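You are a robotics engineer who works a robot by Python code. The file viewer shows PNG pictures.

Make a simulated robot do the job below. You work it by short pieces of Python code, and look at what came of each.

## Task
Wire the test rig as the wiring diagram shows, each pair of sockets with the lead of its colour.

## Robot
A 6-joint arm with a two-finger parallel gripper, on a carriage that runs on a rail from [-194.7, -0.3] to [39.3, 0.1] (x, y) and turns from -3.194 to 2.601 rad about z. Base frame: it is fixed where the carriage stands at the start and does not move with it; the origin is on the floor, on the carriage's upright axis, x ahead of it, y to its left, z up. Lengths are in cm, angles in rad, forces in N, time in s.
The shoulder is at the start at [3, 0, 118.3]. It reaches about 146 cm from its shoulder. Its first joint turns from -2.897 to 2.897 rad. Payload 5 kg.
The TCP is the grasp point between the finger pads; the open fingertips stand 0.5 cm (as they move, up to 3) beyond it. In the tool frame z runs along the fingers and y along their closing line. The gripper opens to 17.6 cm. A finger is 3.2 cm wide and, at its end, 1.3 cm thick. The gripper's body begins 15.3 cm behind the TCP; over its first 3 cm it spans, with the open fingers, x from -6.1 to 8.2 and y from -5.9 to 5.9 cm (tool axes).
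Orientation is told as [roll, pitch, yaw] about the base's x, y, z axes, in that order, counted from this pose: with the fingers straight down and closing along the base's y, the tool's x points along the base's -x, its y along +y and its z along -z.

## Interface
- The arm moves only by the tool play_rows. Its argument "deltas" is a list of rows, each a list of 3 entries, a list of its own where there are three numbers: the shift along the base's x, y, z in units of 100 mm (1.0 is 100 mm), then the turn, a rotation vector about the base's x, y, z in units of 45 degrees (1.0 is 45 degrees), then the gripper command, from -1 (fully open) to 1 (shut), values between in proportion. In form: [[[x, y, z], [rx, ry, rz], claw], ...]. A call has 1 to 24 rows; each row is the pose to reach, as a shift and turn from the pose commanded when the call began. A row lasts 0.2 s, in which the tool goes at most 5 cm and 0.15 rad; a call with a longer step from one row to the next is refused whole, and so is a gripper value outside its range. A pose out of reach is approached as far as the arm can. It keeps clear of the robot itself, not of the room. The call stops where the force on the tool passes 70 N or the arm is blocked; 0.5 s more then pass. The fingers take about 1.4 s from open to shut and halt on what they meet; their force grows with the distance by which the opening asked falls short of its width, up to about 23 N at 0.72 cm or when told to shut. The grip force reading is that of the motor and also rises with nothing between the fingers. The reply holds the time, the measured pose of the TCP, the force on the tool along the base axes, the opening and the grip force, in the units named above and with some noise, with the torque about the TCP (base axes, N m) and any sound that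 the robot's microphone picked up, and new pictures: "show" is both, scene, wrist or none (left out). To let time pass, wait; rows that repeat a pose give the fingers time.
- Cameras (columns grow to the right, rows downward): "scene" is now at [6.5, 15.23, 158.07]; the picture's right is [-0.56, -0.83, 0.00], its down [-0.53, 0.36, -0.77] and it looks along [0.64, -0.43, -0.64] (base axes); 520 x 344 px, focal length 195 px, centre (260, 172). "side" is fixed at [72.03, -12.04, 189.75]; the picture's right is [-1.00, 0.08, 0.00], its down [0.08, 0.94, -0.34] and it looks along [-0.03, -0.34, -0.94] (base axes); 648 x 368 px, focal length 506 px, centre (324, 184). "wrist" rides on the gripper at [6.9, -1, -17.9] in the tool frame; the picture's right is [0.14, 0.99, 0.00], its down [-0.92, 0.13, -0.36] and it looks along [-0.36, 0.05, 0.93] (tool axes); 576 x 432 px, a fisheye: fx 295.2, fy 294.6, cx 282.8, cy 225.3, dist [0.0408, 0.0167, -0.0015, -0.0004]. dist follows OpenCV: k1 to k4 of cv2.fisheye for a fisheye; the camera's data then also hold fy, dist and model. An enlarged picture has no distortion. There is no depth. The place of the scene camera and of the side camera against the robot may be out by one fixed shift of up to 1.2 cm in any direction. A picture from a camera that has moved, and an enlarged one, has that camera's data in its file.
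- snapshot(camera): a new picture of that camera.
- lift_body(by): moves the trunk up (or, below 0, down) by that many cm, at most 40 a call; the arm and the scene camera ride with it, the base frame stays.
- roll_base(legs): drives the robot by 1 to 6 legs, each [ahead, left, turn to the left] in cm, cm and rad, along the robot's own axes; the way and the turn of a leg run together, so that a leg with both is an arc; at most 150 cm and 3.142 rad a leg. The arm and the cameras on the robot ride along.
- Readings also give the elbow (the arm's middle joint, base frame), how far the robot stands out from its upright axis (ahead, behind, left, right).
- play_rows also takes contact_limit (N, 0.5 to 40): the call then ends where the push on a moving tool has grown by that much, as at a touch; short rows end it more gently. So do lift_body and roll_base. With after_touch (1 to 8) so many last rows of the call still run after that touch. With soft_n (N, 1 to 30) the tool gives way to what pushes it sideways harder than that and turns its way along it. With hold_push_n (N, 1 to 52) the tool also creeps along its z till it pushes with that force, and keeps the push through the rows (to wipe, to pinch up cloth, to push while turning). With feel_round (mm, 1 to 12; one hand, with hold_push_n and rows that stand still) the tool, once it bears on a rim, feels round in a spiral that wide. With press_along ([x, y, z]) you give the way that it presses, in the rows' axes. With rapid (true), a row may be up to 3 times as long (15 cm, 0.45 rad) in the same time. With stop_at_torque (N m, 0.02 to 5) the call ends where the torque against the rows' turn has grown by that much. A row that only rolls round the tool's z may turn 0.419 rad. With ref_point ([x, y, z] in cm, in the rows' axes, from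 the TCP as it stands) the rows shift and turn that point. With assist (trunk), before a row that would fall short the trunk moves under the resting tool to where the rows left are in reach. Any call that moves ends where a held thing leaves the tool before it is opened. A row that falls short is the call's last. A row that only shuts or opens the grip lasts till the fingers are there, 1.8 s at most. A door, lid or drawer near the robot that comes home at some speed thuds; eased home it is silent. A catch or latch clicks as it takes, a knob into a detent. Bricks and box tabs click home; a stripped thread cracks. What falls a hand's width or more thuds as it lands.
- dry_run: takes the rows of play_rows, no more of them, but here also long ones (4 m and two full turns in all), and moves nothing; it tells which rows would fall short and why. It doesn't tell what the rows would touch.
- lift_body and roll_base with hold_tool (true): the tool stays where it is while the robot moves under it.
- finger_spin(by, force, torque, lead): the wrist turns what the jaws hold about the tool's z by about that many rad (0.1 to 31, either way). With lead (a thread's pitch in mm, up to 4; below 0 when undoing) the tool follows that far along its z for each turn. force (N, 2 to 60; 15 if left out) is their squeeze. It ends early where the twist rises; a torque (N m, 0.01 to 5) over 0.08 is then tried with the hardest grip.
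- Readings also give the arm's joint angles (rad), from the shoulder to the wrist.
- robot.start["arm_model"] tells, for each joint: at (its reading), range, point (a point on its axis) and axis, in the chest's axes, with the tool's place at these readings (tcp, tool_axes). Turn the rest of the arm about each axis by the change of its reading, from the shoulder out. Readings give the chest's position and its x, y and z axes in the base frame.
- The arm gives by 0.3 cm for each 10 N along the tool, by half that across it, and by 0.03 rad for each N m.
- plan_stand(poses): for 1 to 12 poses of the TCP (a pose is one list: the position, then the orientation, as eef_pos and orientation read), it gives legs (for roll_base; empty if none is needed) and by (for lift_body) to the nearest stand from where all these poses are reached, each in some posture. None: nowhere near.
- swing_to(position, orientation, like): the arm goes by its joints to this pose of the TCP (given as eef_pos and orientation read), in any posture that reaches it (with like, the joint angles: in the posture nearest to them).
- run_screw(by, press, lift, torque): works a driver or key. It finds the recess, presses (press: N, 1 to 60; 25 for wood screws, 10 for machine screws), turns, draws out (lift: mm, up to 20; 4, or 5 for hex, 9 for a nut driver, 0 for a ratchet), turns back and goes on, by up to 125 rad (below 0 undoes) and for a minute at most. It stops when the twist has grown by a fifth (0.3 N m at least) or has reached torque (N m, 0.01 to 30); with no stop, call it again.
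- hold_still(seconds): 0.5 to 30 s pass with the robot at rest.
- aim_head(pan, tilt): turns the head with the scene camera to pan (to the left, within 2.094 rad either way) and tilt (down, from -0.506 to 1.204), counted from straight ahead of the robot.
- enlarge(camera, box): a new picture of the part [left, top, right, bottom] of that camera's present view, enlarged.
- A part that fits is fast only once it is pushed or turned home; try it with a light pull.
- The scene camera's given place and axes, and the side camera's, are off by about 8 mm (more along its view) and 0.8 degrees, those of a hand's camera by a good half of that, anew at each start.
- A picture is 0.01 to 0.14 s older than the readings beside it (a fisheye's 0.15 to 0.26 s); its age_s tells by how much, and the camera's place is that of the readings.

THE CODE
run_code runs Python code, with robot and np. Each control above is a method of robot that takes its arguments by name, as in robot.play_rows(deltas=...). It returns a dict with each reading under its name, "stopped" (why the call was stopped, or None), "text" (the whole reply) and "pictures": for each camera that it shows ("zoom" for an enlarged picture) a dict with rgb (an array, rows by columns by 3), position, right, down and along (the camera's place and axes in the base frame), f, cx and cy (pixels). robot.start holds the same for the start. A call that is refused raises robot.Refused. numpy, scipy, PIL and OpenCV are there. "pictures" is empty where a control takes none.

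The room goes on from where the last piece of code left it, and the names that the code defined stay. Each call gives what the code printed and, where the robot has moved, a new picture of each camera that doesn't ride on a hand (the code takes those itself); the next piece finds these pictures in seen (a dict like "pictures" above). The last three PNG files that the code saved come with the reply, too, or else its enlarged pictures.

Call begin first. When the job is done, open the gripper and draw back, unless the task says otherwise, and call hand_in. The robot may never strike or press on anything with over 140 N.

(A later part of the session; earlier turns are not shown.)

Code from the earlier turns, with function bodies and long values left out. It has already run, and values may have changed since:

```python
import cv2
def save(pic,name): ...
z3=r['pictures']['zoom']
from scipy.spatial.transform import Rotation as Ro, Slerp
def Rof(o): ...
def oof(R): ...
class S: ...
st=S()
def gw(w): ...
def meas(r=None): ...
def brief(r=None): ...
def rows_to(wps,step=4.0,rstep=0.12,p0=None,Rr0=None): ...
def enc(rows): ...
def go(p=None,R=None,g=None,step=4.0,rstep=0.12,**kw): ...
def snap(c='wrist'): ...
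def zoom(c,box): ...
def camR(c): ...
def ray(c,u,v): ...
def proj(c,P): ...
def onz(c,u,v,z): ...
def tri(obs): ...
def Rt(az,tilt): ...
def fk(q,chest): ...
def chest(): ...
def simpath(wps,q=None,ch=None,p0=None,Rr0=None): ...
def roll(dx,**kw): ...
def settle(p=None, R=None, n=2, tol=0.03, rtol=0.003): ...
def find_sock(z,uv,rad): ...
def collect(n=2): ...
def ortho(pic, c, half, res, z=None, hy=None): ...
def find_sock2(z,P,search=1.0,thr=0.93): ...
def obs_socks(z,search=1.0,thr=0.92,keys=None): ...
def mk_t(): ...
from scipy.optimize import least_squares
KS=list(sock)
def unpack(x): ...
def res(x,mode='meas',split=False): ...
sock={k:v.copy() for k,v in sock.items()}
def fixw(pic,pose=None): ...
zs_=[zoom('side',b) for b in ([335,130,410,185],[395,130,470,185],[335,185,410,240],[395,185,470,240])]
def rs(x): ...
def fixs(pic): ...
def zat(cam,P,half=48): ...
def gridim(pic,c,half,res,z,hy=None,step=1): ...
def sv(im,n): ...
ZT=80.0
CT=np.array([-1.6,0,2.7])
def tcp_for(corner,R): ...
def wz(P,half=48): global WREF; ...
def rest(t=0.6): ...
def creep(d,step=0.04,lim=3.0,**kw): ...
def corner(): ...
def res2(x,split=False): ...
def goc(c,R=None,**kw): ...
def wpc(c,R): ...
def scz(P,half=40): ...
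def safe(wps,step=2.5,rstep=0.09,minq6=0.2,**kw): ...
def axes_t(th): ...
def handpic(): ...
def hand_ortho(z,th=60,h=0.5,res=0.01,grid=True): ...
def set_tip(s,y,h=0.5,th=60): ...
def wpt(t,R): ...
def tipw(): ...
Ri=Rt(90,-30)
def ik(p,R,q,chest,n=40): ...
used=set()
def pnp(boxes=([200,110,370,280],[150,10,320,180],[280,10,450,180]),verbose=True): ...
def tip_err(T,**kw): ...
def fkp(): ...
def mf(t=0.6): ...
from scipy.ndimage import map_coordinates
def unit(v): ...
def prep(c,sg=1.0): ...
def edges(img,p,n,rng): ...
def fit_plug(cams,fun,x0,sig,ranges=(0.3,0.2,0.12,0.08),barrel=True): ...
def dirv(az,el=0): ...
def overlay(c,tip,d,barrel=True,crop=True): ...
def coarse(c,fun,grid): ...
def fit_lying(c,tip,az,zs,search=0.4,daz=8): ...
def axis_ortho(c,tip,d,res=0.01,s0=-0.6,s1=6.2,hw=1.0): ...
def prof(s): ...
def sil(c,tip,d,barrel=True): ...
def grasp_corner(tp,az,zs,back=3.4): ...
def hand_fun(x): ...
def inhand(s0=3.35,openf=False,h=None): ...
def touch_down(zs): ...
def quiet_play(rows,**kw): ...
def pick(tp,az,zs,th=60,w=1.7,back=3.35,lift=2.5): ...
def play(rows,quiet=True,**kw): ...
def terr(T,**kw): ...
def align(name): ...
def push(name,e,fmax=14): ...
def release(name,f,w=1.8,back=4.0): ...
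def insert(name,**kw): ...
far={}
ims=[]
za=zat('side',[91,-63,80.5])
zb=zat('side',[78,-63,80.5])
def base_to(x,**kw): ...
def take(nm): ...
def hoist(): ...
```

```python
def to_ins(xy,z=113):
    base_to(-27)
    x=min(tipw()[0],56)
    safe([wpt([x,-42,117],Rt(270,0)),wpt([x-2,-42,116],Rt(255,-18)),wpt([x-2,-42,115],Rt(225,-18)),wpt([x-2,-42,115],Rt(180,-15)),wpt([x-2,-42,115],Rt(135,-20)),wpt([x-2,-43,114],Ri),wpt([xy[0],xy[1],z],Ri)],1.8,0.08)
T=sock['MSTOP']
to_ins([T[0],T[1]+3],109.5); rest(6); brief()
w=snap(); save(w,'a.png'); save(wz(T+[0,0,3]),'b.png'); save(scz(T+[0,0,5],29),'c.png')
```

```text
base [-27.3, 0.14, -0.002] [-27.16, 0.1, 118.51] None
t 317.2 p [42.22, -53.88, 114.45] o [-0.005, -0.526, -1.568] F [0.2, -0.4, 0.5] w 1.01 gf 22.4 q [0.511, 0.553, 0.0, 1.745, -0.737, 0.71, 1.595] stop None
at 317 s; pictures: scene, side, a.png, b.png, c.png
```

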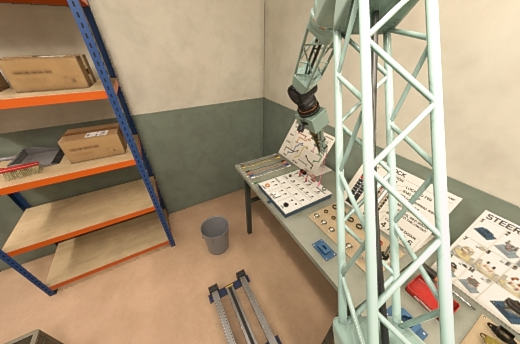

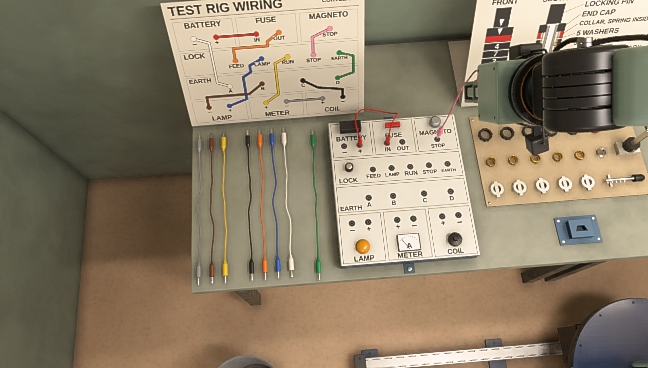

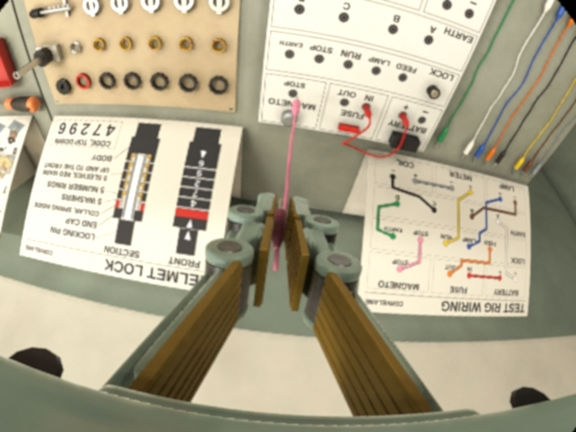

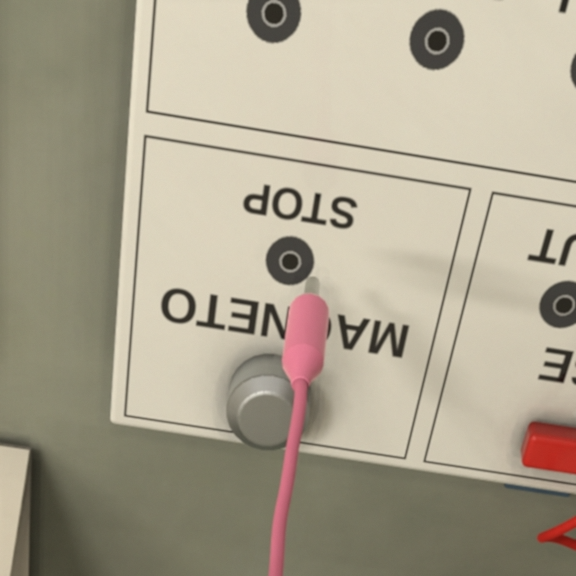

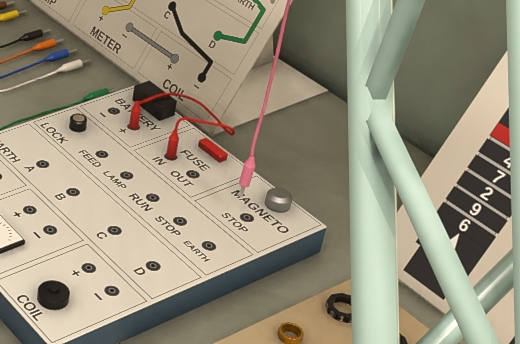

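```python
def regis(z,search=0.5,thr=0.9):
    o=obs_socks(z,search,thr,[k for k in KS if k not in used])
    if not o: return z,0
    ob=[(k,camR(z)@ray(z,*o[k])) for k in o]; R0_=camR(z).T; C0=np.array(z['position'])
    def rs(x):
        Rc=R0_@Ro.from_rotvec(x[3:]).as_matrix(); out=[]
        for k,u in ob:
            q=Rc.T@(sock[k]-C0-x[:3]); out+=list(np.cross(q/np.linalg.norm(q),u)*np.linalg.norm(q)/0.015)
        return np.r_[out,x[:3]/(0.1 if z['f']>1500 else 0.8),x[3:]/(0.003 if z['f']>1500 else 0.015)]
    x=least_squares(rs,np.zeros(6),loss='soft_l1',f_scale=2).x
    c=dict(z); c['position']=C0+x[:3]; c['right'],c['down'],c['along']=(R0_@Ro.from_rotvec(x[3:]).as_matrix()).T
    return c,len(o)
SCOFF=[np.zeros(3)]
def scene_zoom(P):
    z=scz(P,29); z=dict(z); c,n=regis(z,1.6,0.8); c,n=regis(c,0.4,0.85); return c,n
def hang_fun(x): return x[:3],unit(np.array([x[3],x[4],-1.]))
def ray_init(c,guess,rng=1.5,st_=0.1):
    v=unit(guess-c['position']); a=unit(np.cross(v,[0,0,1.])); b=np.cross(v,a)
    g=np.arange(-rng,rng+.01,st_); grid=[np.r_[guess+i*a+j*b,0,0] for i in g for j in g]
    x=coarse(c,hang_fun,grid); return proj(c,x[:3])
def hang_meas(guess,cams=('wrist','side'),rng=0.8,show=True):
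    cs=[]
    for cn in cams:
        if cn=='wrist': c,n=regis(wz(guess))
        elif cn=='side': c,n=regis(zat('side',guess))
        else: c,n=scene_zoom(guess)
        cs.append(c)
    ob=[(c,*ray_init(c,guess,rng,0.08 if rng<1 else 0.12)) for c in cs]; t=tri(ob)
    x,e=fit_plug(cs,hang_fun,np.r_[t,0,0],[1,1,1,0.1,0.1],(0.15,0.1,0.07))
    if show: sv(np.hstack([overlay(c,*hang_fun(x)) for c in cs]),'a.png')
    return x,e
g=tipw()+[0.5,-3,-22.8]; print(g)
x,e=hang_meas(g,('wrist','side'),1.5); print(x-np.r_[T,0,0],e)
rest(0.5); x,e=hang_meas(x[:3],('wrist','scene'),0.6); print(x-np.r_[T,0,0],e)
rest(0.7); x,e=hang_meas(x[:3],('wrist','side','scene'),0.6); print(x-np.r_[T,0,0],e)
```

```text
[ 42.71  -59.062  86.768]
[-0.304 -4.157 -5.941 -0.037 -0.04 ] 0.016750369060771705
[-0.248 -5.289 -7.487 -0.02   0.003] 0.017217454039551577
[-0.501 -4.729 -7.087 -0.007  0.02 ] 0.011823018533421648
at 318 s; pictures: scene, side, a.png
```

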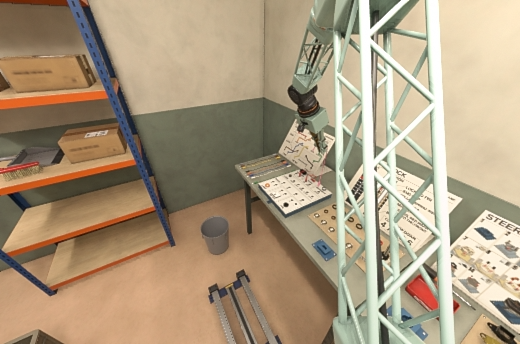

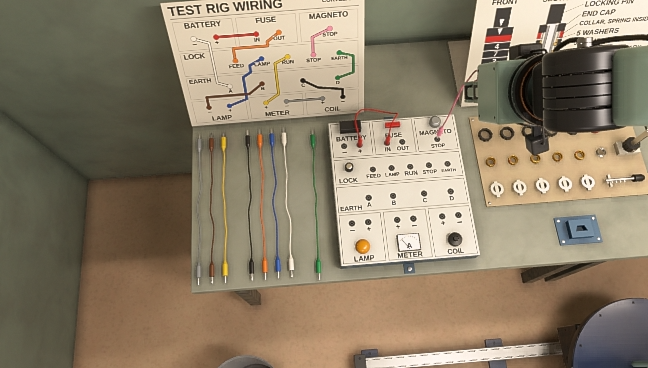

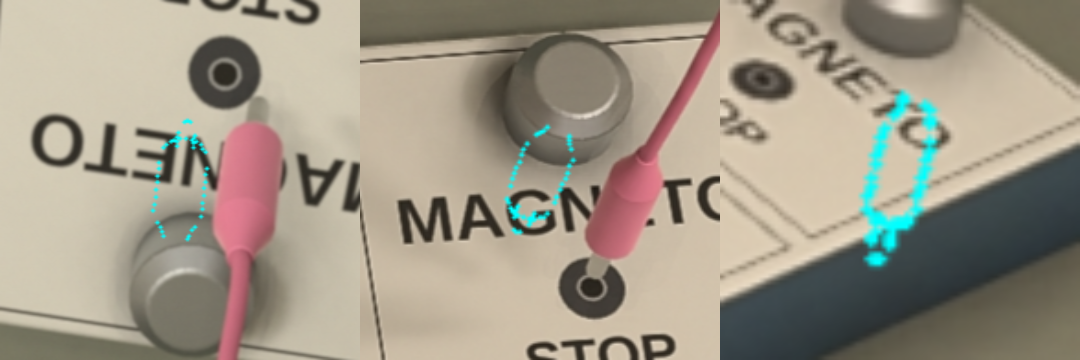

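```python
def feat(rgb):
    a=np.asarray(rgb).astype(np.float32)+8; l=np.log(a); m=l.mean(-1,keepdims=True)
    return np.concatenate([(l-m)*1.0,m*0.35],-1)
COL={}
for nm,(tp,az) in far.items():
    z=za if tp[0]>85 else zb
    uv=proj(z,np.array([tp-s*dirv(az)+[dx,0,0] for s in(2.2,2.7,3.2) for dx in(-0.25,0,0.25)])).round().astype(int)
    rgb=np.asarray(z['rgb'])[uv[:,1],uv[:,0]].mean(0); COL[nm]=rgb; 
print(COL)
def panel_rgb(c):
    a=np.asarray(c['rgb']).reshape(-1,3).astype(np.float32); s=a.sum(1); return a[(s>np.percentile(s,60))&(s<np.percentile(s,90))].mean(0)
PAN=panel_rgb(zs_[1]); print(PAN)
def colmap(c,nm):
    ref=COL[nm]/PAN*panel_rgb(c); d=np.linalg.norm(feat(cv2.GaussianBlur(np.asarray(c['rgb']).astype(np.uint8),(0,0),1))-feat(ref),axis=-1)
    dp=np.linalg.norm(feat(ref)-feat(panel_rgb(c))); return np.exp(-(d/max(0.6*dp,0.1))**2)
def coarse_col(c,fun,grid,nm):
    L=colmap(c,nm); best=None
    for x in grid:
        t,d=fun(x); p,n,sc=sil(c,t,d); m=np.r_[4:16,20:43]; p=p[m];n=n[m]
        ax=proj(c,t-np.linspace(2,4.2,8)[:,None]*d); pin=np.vstack([p-0.15*sc*n,ax,ax]); po=p+0.15*sc*n
        s=map_coordinates(L,pin[:,::-1].T,order=1).mean()-0.7*map_coordinates(L,po[:,::-1].T,order=1).mean()
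        if best is None or s>best[0]: best=(s,x)
    return best[1]
def ray_init(c,guess,rng=1.5,st_=0.1):
    v=unit(guess-c['position']); a=unit(np.cross(v,[0,0,1.])); b=np.cross(v,a)
    g=np.arange(-rng,rng+.01,st_); grid=[np.r_[guess+i*a+j*b,0,0] for i in g for j in g]
    return proj(c,coarse_col(c,hang_fun,grid,st.lead)[:3])
st.lead='pink'
x,e=hang_meas(g,('wrist','side','scene'),1.5); print(x-np.r_[T,0,0],e)
rest(0.5); x,e=hang_meas(x[:3],('wrist','scene'),0.6); print(x-np.r_[T,0,0],e)
rest(0.7); x,e=hang_meas(x[:3],('wrist','side','scene'),0.6); print(x-np.r_[T,0,0],e)
```

```text
{'grey': array([113.444, 108.889, 100.667]), 'brown': array([93.222, 53.444, 31.   ]), 'yellow': array([190.333, 149.778,  20.222]), 'pink': array([198.556, 105.778, 117.556]), 'black': array([43.   , 37.333, 32.222]), 'orange': array([192.778,  94.333,  24.889]), 'blue': array([ 48.333,  72.111, 127.   ]), 'white': array([201.444, 184.889, 160.889]), 'green': array([ 37.   , 104.   ,  54.889])}
[201.425 187.971 166.015]
[0.646 0.847 2.6   0.02  0.064] 0.006904392871999054
[0.637 0.83  2.606 0.02  0.055] 0.008347446103827106
[0.646 0.85  2.613 0.023 0.063] 0.007369483072649893
at 320 s; pictures: scene, side, a.png
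```

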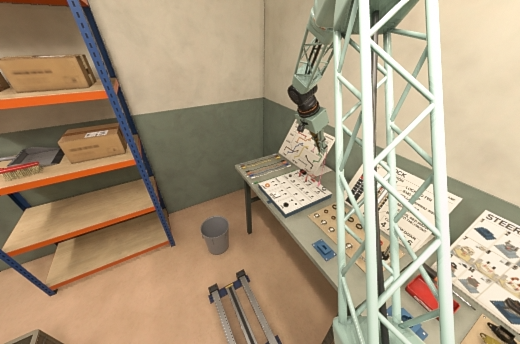

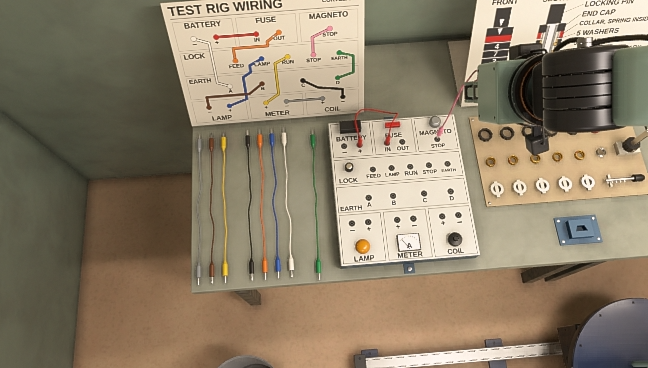

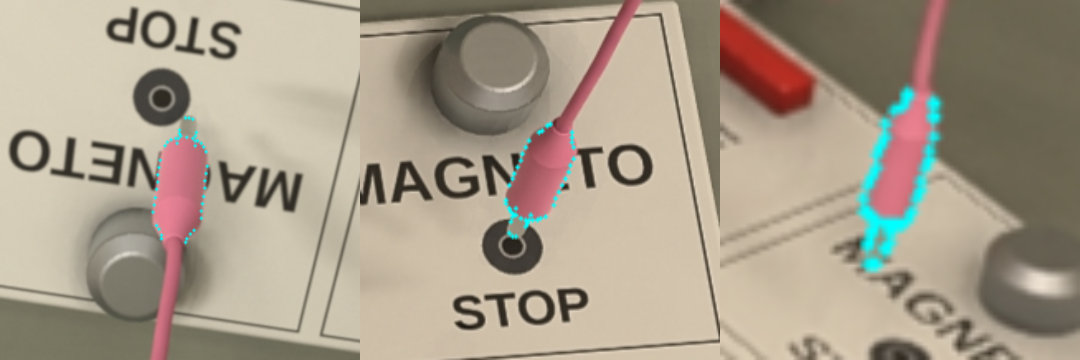

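```python
def smooth(d,dur=1.2):
    n=int(round(dur/0.2)); p0=st.p.copy(); u=np.arange(1,n+1)/n; s=u-np.sin(2*np.pi*u)/(2*np.pi)
    return play([(p0+np.array(d)*k,st.R,st.g) for k in s])
def hang_center(name,x,cams=('wrist','side','scene'),hz=(0.6,0.3,0.25,0.25,0.25)):
    T=sock[name]
    for h in hz:
        e=x[:3]-T
        if e[2]<0.45 and np.hypot(*e[:2])<0.05: break
        smooth(-e+[0,0,h],2.0); rest(3)
        x,r=hang_meas(T+[0,0,h],cams,0.5); print('hang',x-np.r_[T,0,0],'%.3f'%r)
        if r>0.03: raise Exception('bad fit')
    return x
x=hang_center('MSTOP',x)
smooth([0,0,-(x[2]-T[2]+0.6)],1.6); rest(0.5)
cs=[regis(wz(T+[0,0,1]))[0],zat('side',T),scz(T+[0,0,2],29)]
sv(np.hstack([overlay(c,T+[0,0,-0.6],np.array([0,0,-1.])) for c in cs[:2]]),'b.png'); save(cs[2],'c.png')
```

```text
hang [0.046 0.064 0.573 0.016 0.064] 0.013
hang [-0.065 -0.078  0.237  0.018  0.064] 0.014
hang [-0.069 -0.08   0.249  0.017  0.063] 0.011
hang [-0.073 -0.084  0.25   0.016  0.063] 0.010
hang [-0.137 -0.162  0.348  0.011  0.051] 0.015
at 347 s; pictures: scene, side, a.png, b.png, c.png
```

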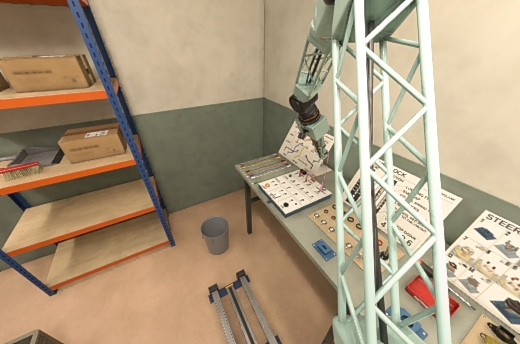

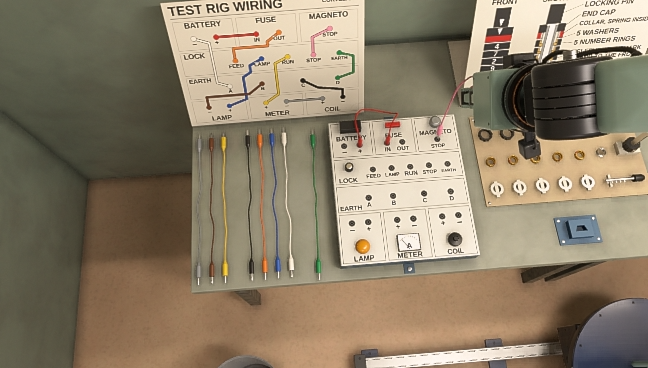

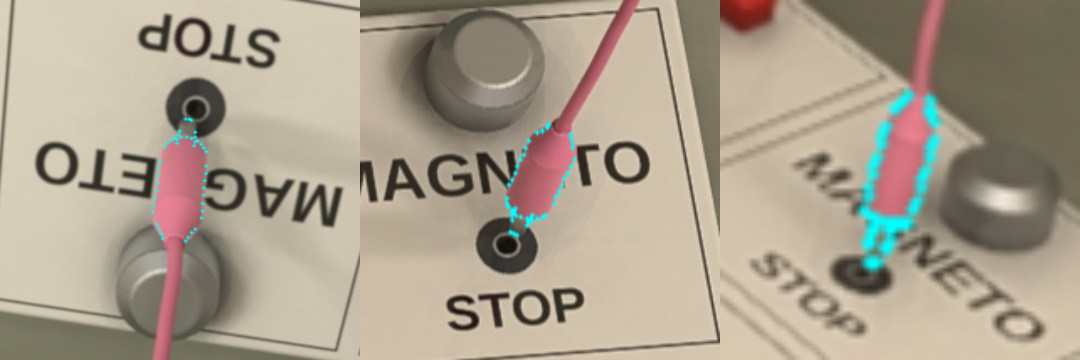

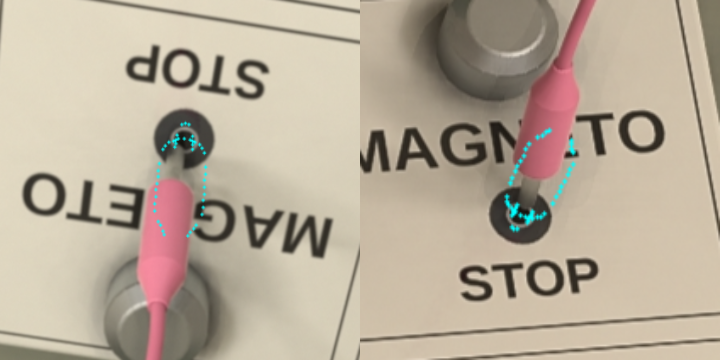

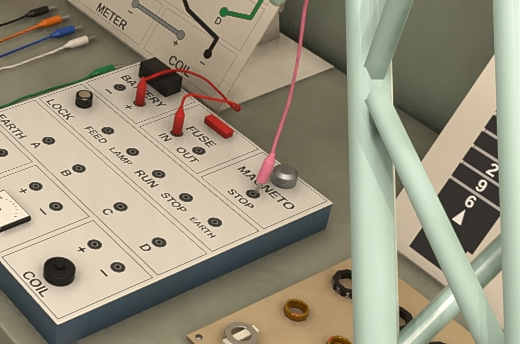

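```python
smooth([0.1,0.12,0.95],1.6); rest(3)
x,r=hang_meas(T+[0,0,0.35],('wrist','side','scene'),0.5); print('hang',x-np.r_[T,0,0],'%.3f'%r, 'fk-cmd',fkp()-st.p)
for i in range(4):
    e=x[:3]-T
    if e[2]<0.45 and np.hypot(*e[:2])<0.06: break
    smooth(-e+[0,0,0.25],1.6); rest(2)
    x,r=hang_meas(T+[0,0,0.3],('wrist','side','scene'),0.4); print('hang',x-np.r_[T,0,0],'%.3f'%r,'fk-cmd',fkp()-st.p)
for i in range(3):
    smooth([0,0,-0.25],0.8); rest(0.5)
    x,r=hang_meas(x[:3]+[0,0,-0.2],('wrist','side','scene'),0.4); print('down',x-np.r_[T,0,0],'%.3f'%r,'fk-cmd',fkp()-st.p)
```

```text
hang [-0.179 -0.386  0.32   0.009  0.043] 0.012 fk-cmd [-0.371  0.004 -0.184]
hang [-0.176 -0.39   0.317  0.01   0.04 ] 0.010 fk-cmd [-0.236  0.077 -0.111]
hang [-0.172 -0.389  0.317  0.01   0.04 ] 0.015 fk-cmd [-0.366 -0.108 -0.076]
hang [-0.177 -0.39   0.317  0.01   0.041] 0.010 fk-cmd [-0.299  0.022 -0.098]
hang [-0.178 -0.394  0.311  0.008  0.039] 0.011 fk-cmd [-0.257  0.051 -0.099]
down [-0.191 -0.481  0.012 -0.056 -0.051] 0.018 fk-cmd [-0.314  0.059 -0.103]
down [ 0.253 -0.318 -0.294 -0.034  0.018] 0.026 fk-cmd [-0.209  0.105 -0.087]
down [ 0.352  0.415 -0.178  0.     0.083] 0.022 fk-cmd [-0.27   0.038 -0.057]
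at 373 s; pictures: scene, side, a.png
```

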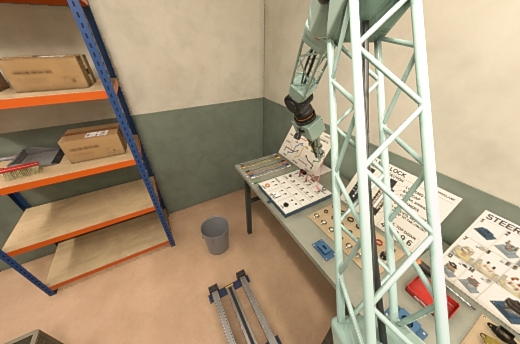

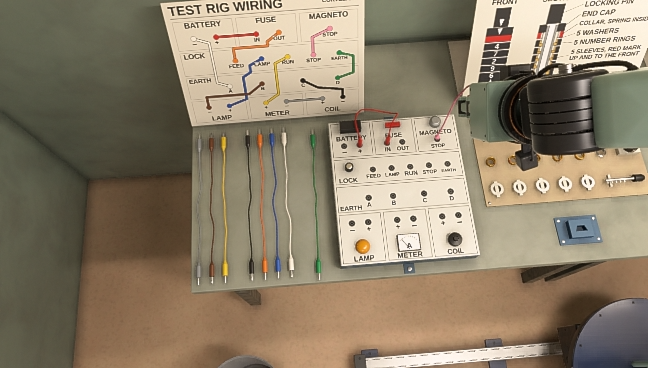

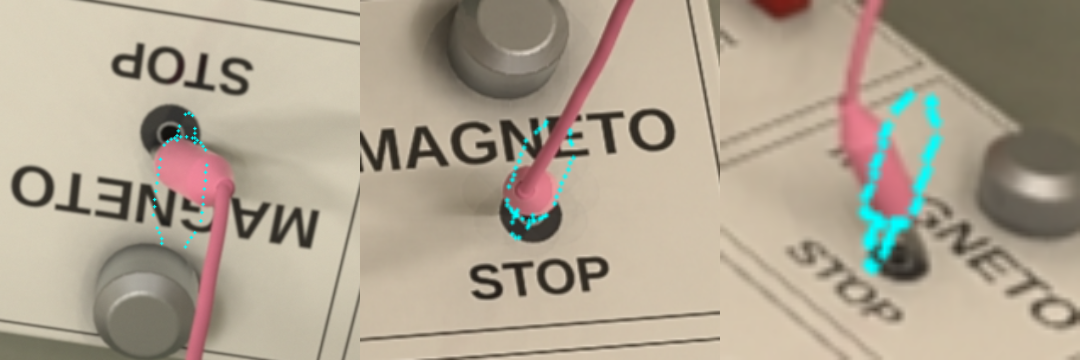

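```python
CAMS=('wrist','side','scene')
smooth([-0.7,-1.6,4.5],1.6); rest(4)
x,r=hang_meas(T+[0.2,0.2,4.0],CAMS,1.2); print('hang',x-np.r_[T,0,0],'%.3f'%r, 'rel',x[:3]-fkp())
for h in (2.5,1.2):
    e=x[:3]-T; smooth(-e+[0,0,h],2.0); rest(3)
    x,r=hang_meas(T+[0,0,h],CAMS,0.6); print('hang',x-np.r_[T,0,0],'%.3f'%r, 'rel',x[:3]-fkp())
```

```text
hang [-0.051 -0.132  3.647  0.007  0.02 ] 0.011 rel [  0.6    -4.701 -28.097]
hang [-0.183 -0.284  2.63   0.003  0.008] 0.009 rel [  0.402  -5.018 -28.123]
hang [-0.035 -0.134  1.183  0.013  0.016] 0.012 rel [  0.443  -5.035 -28.099]
at 390 s; pictures: scene, side, a.png
```

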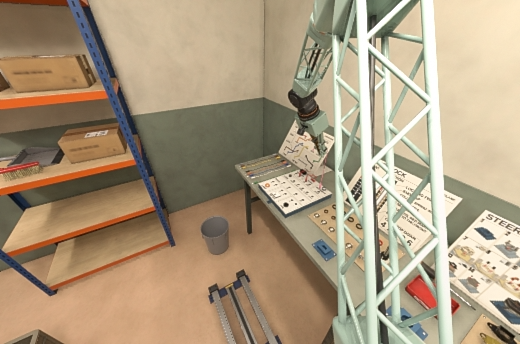

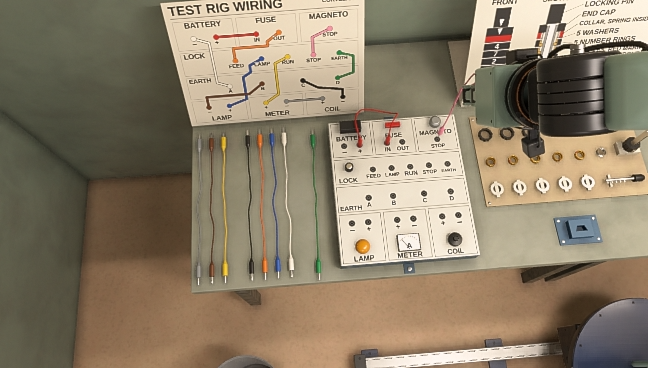

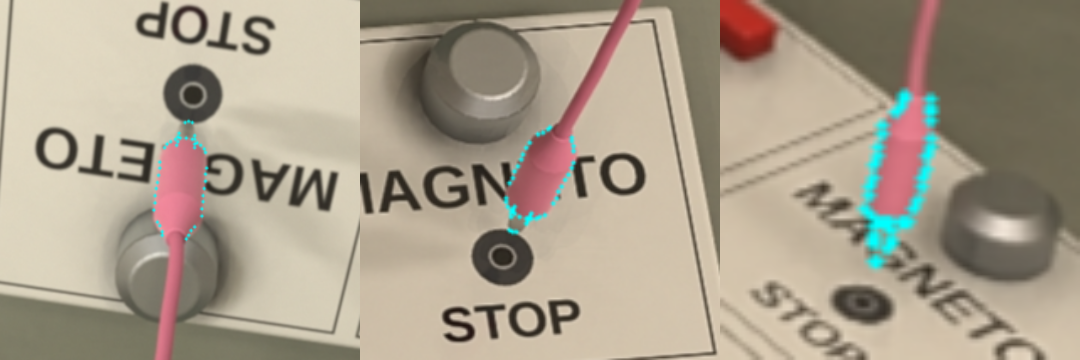

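```python
def dangle_in(name,x,cams=CAMS,tries=6,tol=0.1):
    T=sock[name]
    for i in range(tries):
        e=x[:3]-T; smooth(-e+[0,0,0.2],1.2); rest(0.5)
        x,r=hang_meas(T+[0,0,0.2],cams,0.4); e=x[:3]-T; print('hang',x-np.r_[T,0,0],'%.3f'%r)
        if r>0.03: raise Exception('bad fit')
        if np.hypot(*e[:2])<tol:
            smooth([0,0,-e[2]-0.8],1.0); rest(0.5)
            x,r=hang_meas(T+[0,0,-0.5],cams,0.6); print('down',x-np.r_[T,0,0],'%.3f'%r)
            return x
        smooth([-e[0],-e[1],1.5],1.2); rest(1.5)
        x,r=hang_meas(T+[0,0,e[2]+1.5],cams,0.5); print('  up',x-np.r_[T,0,0],'%.3f'%r)
    return x
x=dangle_in('MSTOP',x)
```

```text
hang [-0.041 -0.084  0.198  0.006 -0.003] 0.011
down [ 0.006 -0.036 -0.388  0.044  0.076] 0.020
at 393 s; pictures: scene, side, a.png
```

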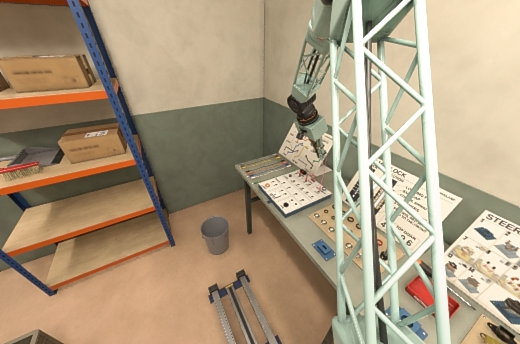

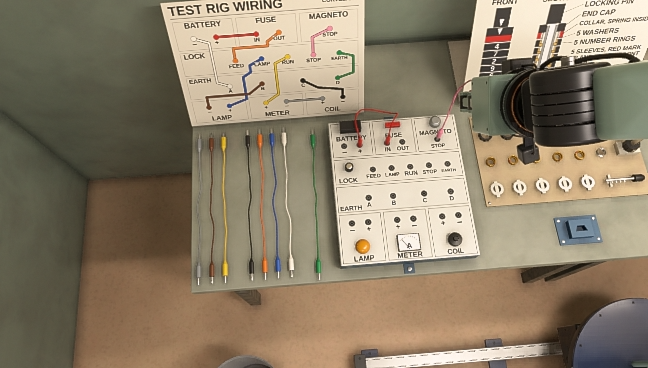

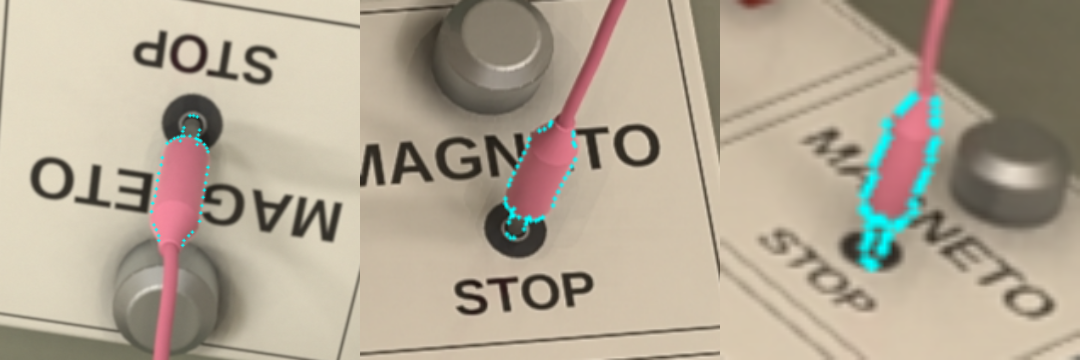

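```python
def jiggle(rad=1.0,dz=-0.3,turns=2,n=6):
    p0=st.p.copy(); N=turns*n; rows=[]
    for i in range(1,N+1):
        a=2*np.pi*i/n; rr=rad*min(1,i/2,(N-i)/2); rows.append((p0+[rr*np.cos(a),rr*np.sin(a),dz*i/N],st.R,st.g))
    play(rows); rest(0.5)
for i in range(3):
    jiggle(1.5,-0.25)
    x,r=hang_meas(x[:3]+[0,0,-0.2],CAMS,0.6); print('down',x-np.r_[T,0,0],'%.3f'%r)
    if x[2]-T[2]<-0.85: break
save(scz(T+[0,0,12],40),'b.png')
```

```text
down [-0.009 -0.02  -0.383  0.038  0.086] 0.018
down [-0.029  0.007 -0.369  0.027  0.101] 0.018
down [-0.026 -0.019 -0.388  0.031  0.091] 0.020
at 404 s; pictures: scene, side, a.png, b.png
```

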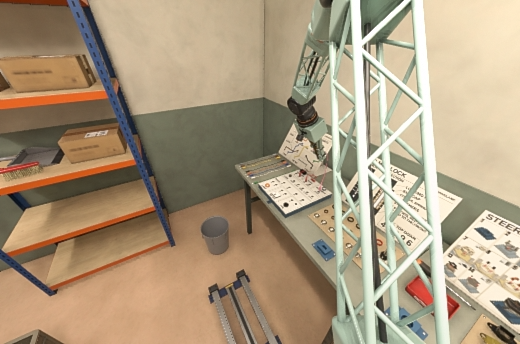

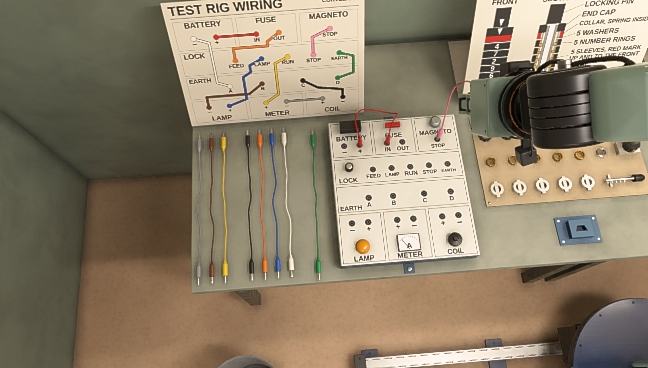

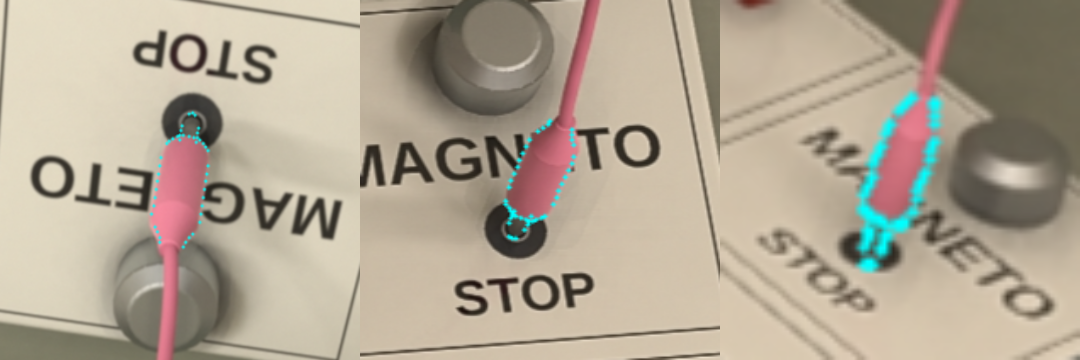

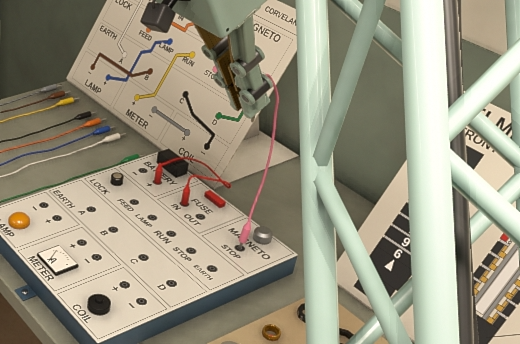

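```python
T2=sock['LSTOP']; t0=tipw(); tgt=T2+[0,0,2.5]; ims=[]
for f in (0.33,0.66,1.0):
    safe([wpt(t0+(tgt-t0)*f,Ri)],0.6); rest(0.5)
    ims.append(np.asarray(scz(T+[0,0,5],29)['rgb']).astype(np.uint8))
sv(np.hstack(ims),'a.png'); save(snap(),'b.png'); brief()
```

```text
t 413.1 p [45.02, -50.65, 91.24] o [-0.001, -0.522, -1.568] F [-0.1, 0.7, -1.0] w 1.01 gf 22.4 q [0.457, 0.824, 0.0, 1.82, -1.114, 0.522, 2.108] stop None
at 413 s; pictures: scene, side, a.png, b.png
```

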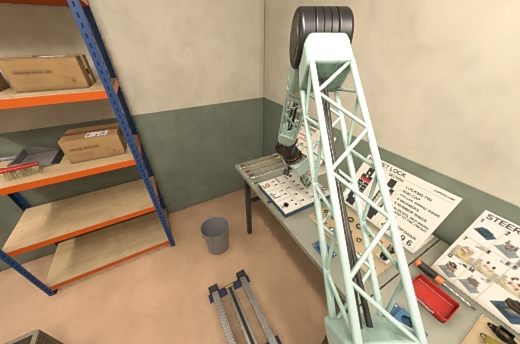

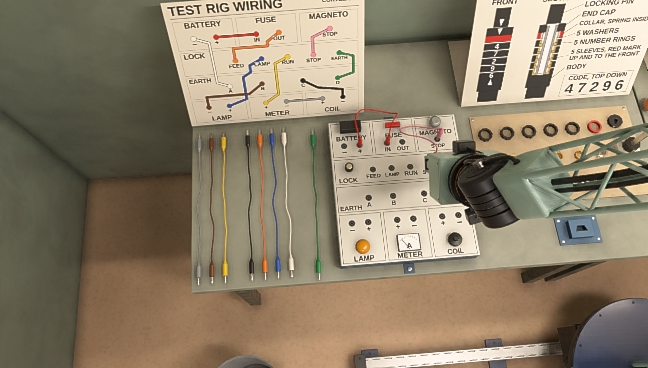

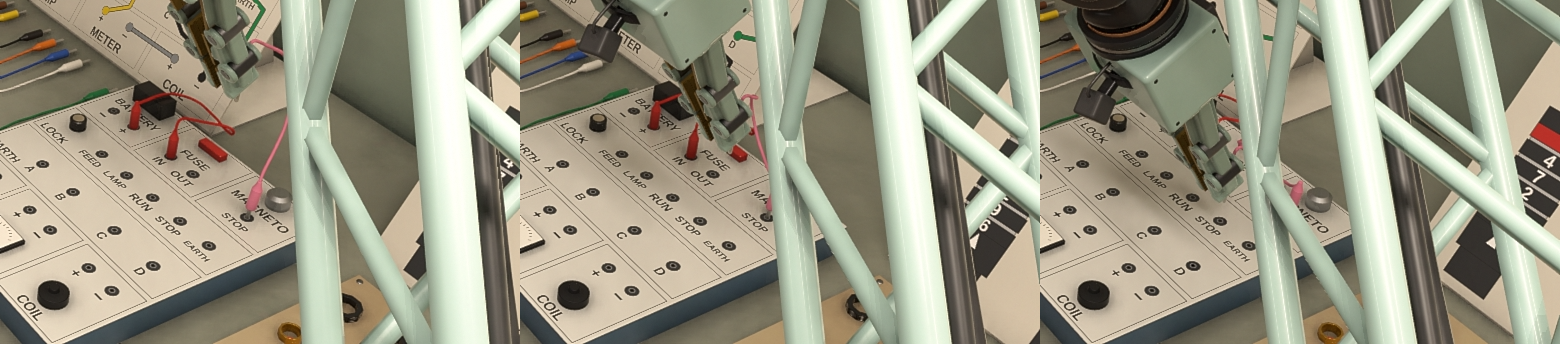

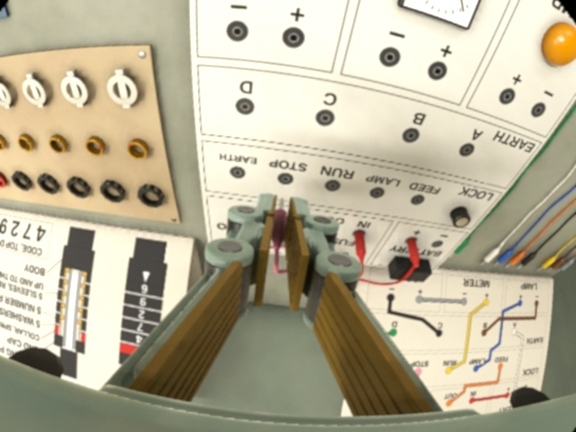

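```python
used.add('MSTOP')
insert('LSTOP'); 
save(snap(),'b.png'); save(wz(T+[0,0,2]),'c.png')
```

```text
held [ 3.381  0.008 -0.003  0.005  0.56 ] e 0.008
aligned [ 0.011 -0.005  0.282]
entered 0.61 stopped
SOUND heard: snap
0.80:2 0.97:2 1.07:4 1.10:6 1.35:9 1.60:7 1.61:9 1.74:12 1.73:16 [-1.11  1.6  16.24]
pressed [ 0.042 -0.01  -1.609]
at 435 s; pictures: scene, side, a.png, b.png, c.png
```

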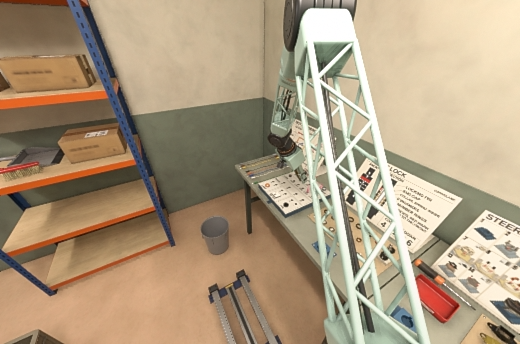

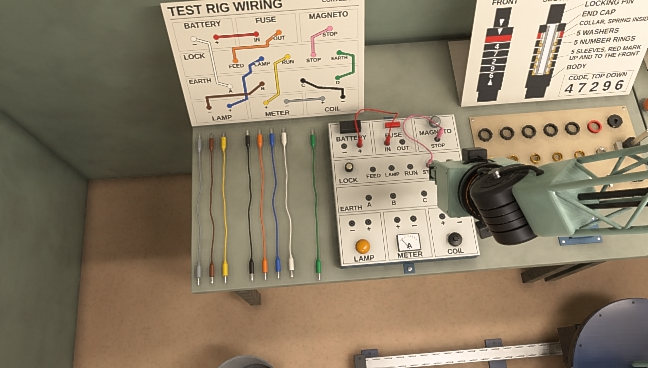

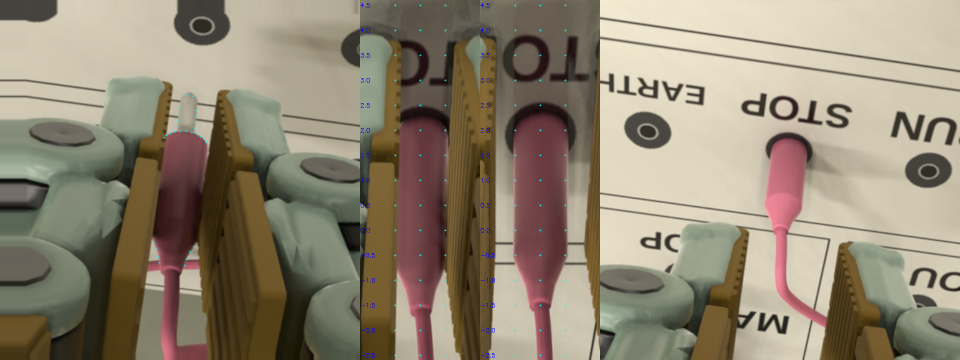

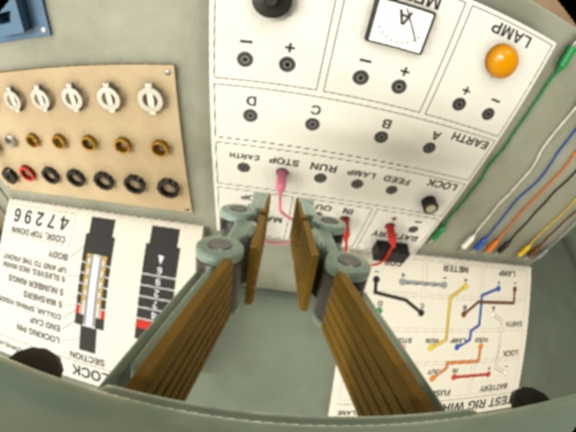

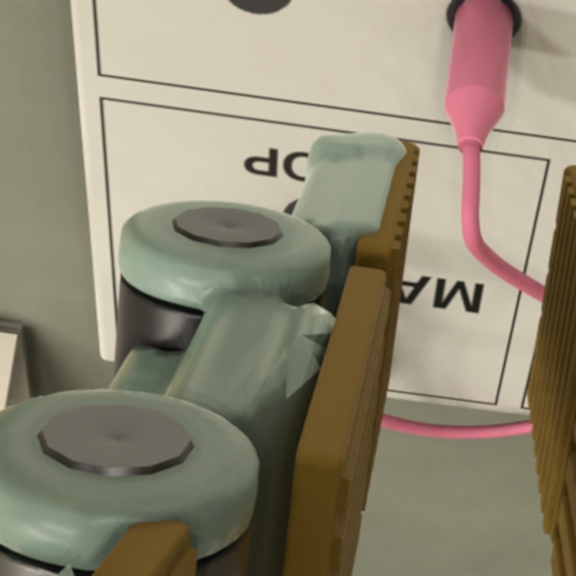

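```python
def stand_fun(T):
    def f(x):
        d=unit(np.array([x[1],x[2],-1.])); return T+x[0]*d,d
    return f
def stand_meas(name,cams=('wrist',),d0=0.4):
    T=sock[name]; cs=[]
    for cn in cams:
        if cn=='wrist': cs.append(fixw(wz(T+[0,0,1.8]),pnp(verbose=False)))
        elif cn=='side': cs.append(regis(zat('side',T))[0])
        else: cs.append(scene_zoom(T)[0])
    f=stand_fun(T); g=np.arange(-0.2,0.21,0.04)
    x=coarse_col(cs[0],f,[np.array([d,a,b]) for d in(d0-0.15,d0,d0+0.15) for a in g for b in g],st.lead)
    x,e=fit_plug(cs,f,x,[0.3,0.2,0.2],(0.15,0.1,0.07))
    st.ims=[overlay(c,*f(x)) for c in cs]; sv(np.hstack(st.ims),'a.png'); print('standing',x,'%.3f'%e)
    return x,e
st.th=60; d_,u_=axes_t(60); TIPS=CT+0.85*u_+3.4*d_+np.array([0,0.035,0]); st.tip=TIPS.copy()
pg=wpt(T+[0,0,-0.39],Ri)[0]
safe([(np.r_[pg[0],st.p[1:]],Ri,gw(2.2)),(pg-Ri[:,2]*7,Ri,gw(2.2))],1.0); rest()
xs_,e=stand_meas('MSTOP'); save(snap(),'b.png'); save(scz(T+[0,0,4],29),'c.png')
```

```text
standing [0.183 0.067 0.059] 0.013
at 438 s; pictures: scene, side, a.png, b.png, c.png
```

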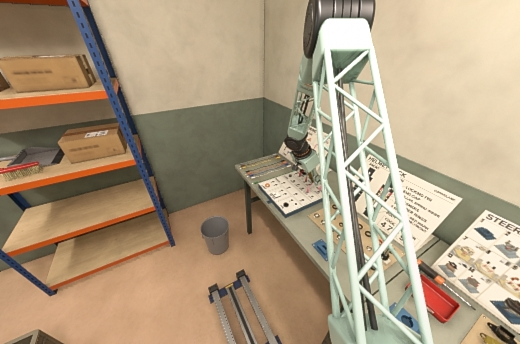

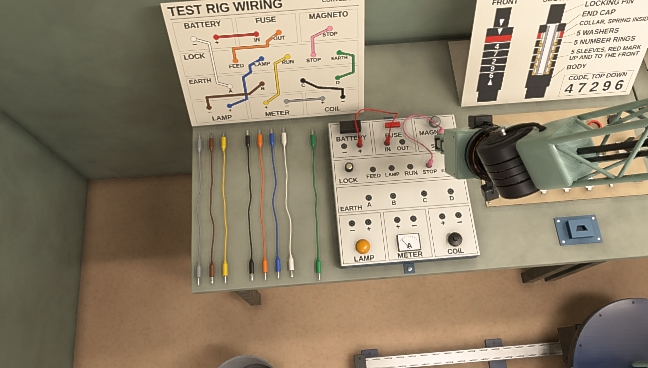

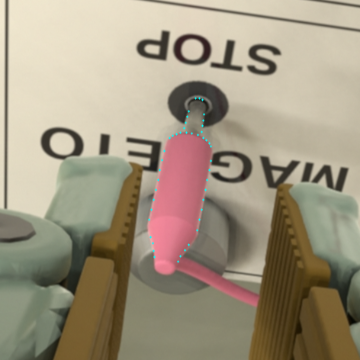

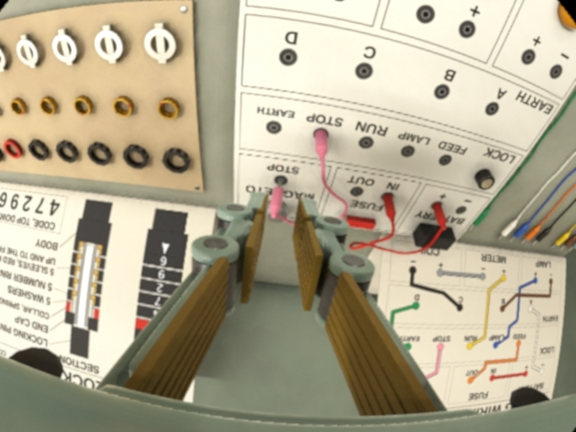

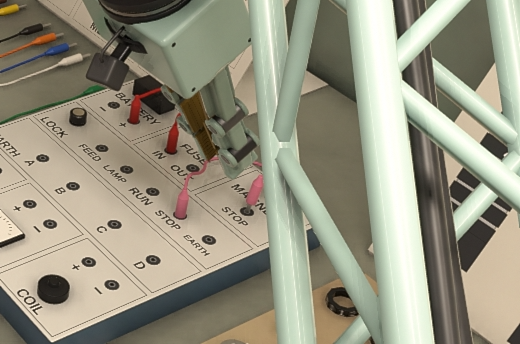

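```python
def rot_to(a,b):
    v=np.cross(a,b); s=np.linalg.norm(v); return Ro.from_rotvec(v/max(s,1e-9)*np.arctan2(s,a@b)).as_matrix()
def seat(name,xs,Rb=None,w=2.2):
    T=sock[name]; Rb=Ri if Rb is None else Rb; st.th=60; st.tip=TIPS.copy()
    t,d=stand_fun(T)(xs); Rh=rot_to(np.array([0,0,-1.]),d)@Rb
    pg=t-Rh@st.tip
    safe([(pg-Rh[:,2]*3.2,Rh,gw(w))],1.0); rest(0.5)
    p,R=pnp(verbose=False); corr=(pg-Rh[:,2]*3.2)-p
    go(st.p+corr,step=0.4); r=creep(Rh[:,2]*3.2,0.25,3.0); rest(0.5)
    if r['stopped']: save(wz(T+[0,0,2]),'b.png'); raise Exception('touched something')
    st.ims=[cv2.resize(hand_ortho(handpic(),60,0.85),(120,360))]
    go(g=1.0); f=mf(0.5); print('gripped',st.r['gripper_width'],f)
    st.ims.append(cv2.resize(hand_ortho(handpic(),60,0.85),(120,360)))
    if not 0.9<st.r['gripper_width']<1.15: sv(np.hstack(st.ims),'a.png'); raise Exception('bad grip')
    mouth=st.p+Rh@(st.tip-d_*xs[0]*0.5); p1=mouth-Rb@(st.tip-d_*xs[0]*0.5)
    play(rows_to([(p1,Rb,1.0)],0.3,0.02)); f=mf(0.5); e=terr(T); print('upright',f,e)
    return e,f
def press(name,e,f,fmax=14):
    T=sock[name]; z0=fkp()[2]-e[2]; log=[]
    for i in range(18):
        lat=np.clip(f[:2]*0.02,-0.06,0.06)*(np.abs(f[:2])>0.8)
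        go(st.p+[lat[0],lat[1],-0.2 if f[2]<9 else -0.13]); f=mf(0.5); log.append('%.2f:%.0f'%(z0-fkp()[2],f[2]))
        if f[2]>fmax or np.hypot(*f[:2])>8: break
    print(' '.join(log),f); e=terr(T); print('pressed',e)
    st.ims.append(cv2.resize(hand_ortho(handpic(),st.th,0.85),(120,360))); return e,f
e,f=seat('MSTOP',np.array([0.35,0.06,0.095]))
e,f=press('MSTOP',e,f); sv(np.hstack(st.ims),'a.png')
```

```text
gripped 1.01 [-0.31 -0.37  0.02]
upright [ 1.33 -1.66  0.4 ] [-0.047  0.056 -0.331]
SOUND heard: snap
0.62:1 0.76:3 0.89:1 1.11:3 1.26:6 1.35:7 1.57:6 1.70:6 1.68:10 1.80:11 1.80:16 [-1.62  0.82 15.5 ]
pressed [ 0.031 -0.015 -1.724]
at 458 s; pictures: scene, side, a.png
```

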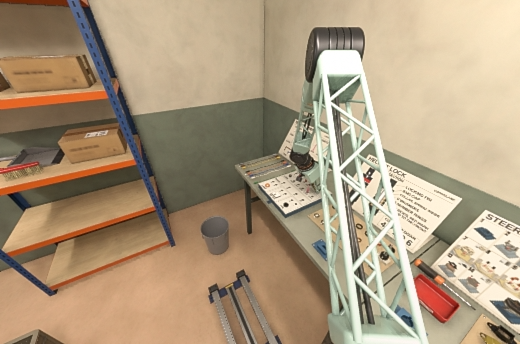

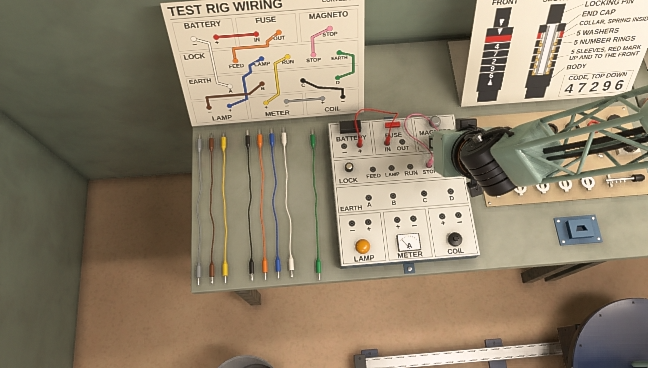

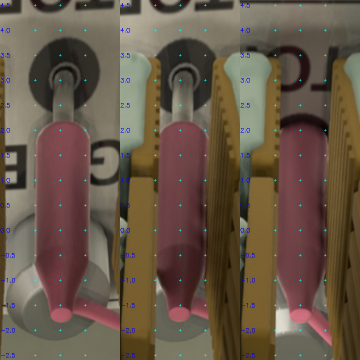

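```python
release('MSTOP',f,back=6)
def park(w=1.65):
    p=st.p.copy(); p[2]=max(p[2],104)
    safe([(p,st.R,st.g),(np.array([50,-42,110.]),Rt(90,-10),st.g),(np.array([48,-38,110.]),Rt(180,0),st.g),(np.array([44,-32,108.]),Rt(270,30),gw(w))],3.5,0.12); rest(0.5)
def overview(n='b.png'):
    save(zoom('side',[300,90,500,250]),n)
park(); overview(); save(scz([52,-55,87],29),'c.png')
```

```text
at 473 s; pictures: scene, side, a.png, b.png, c.png
```

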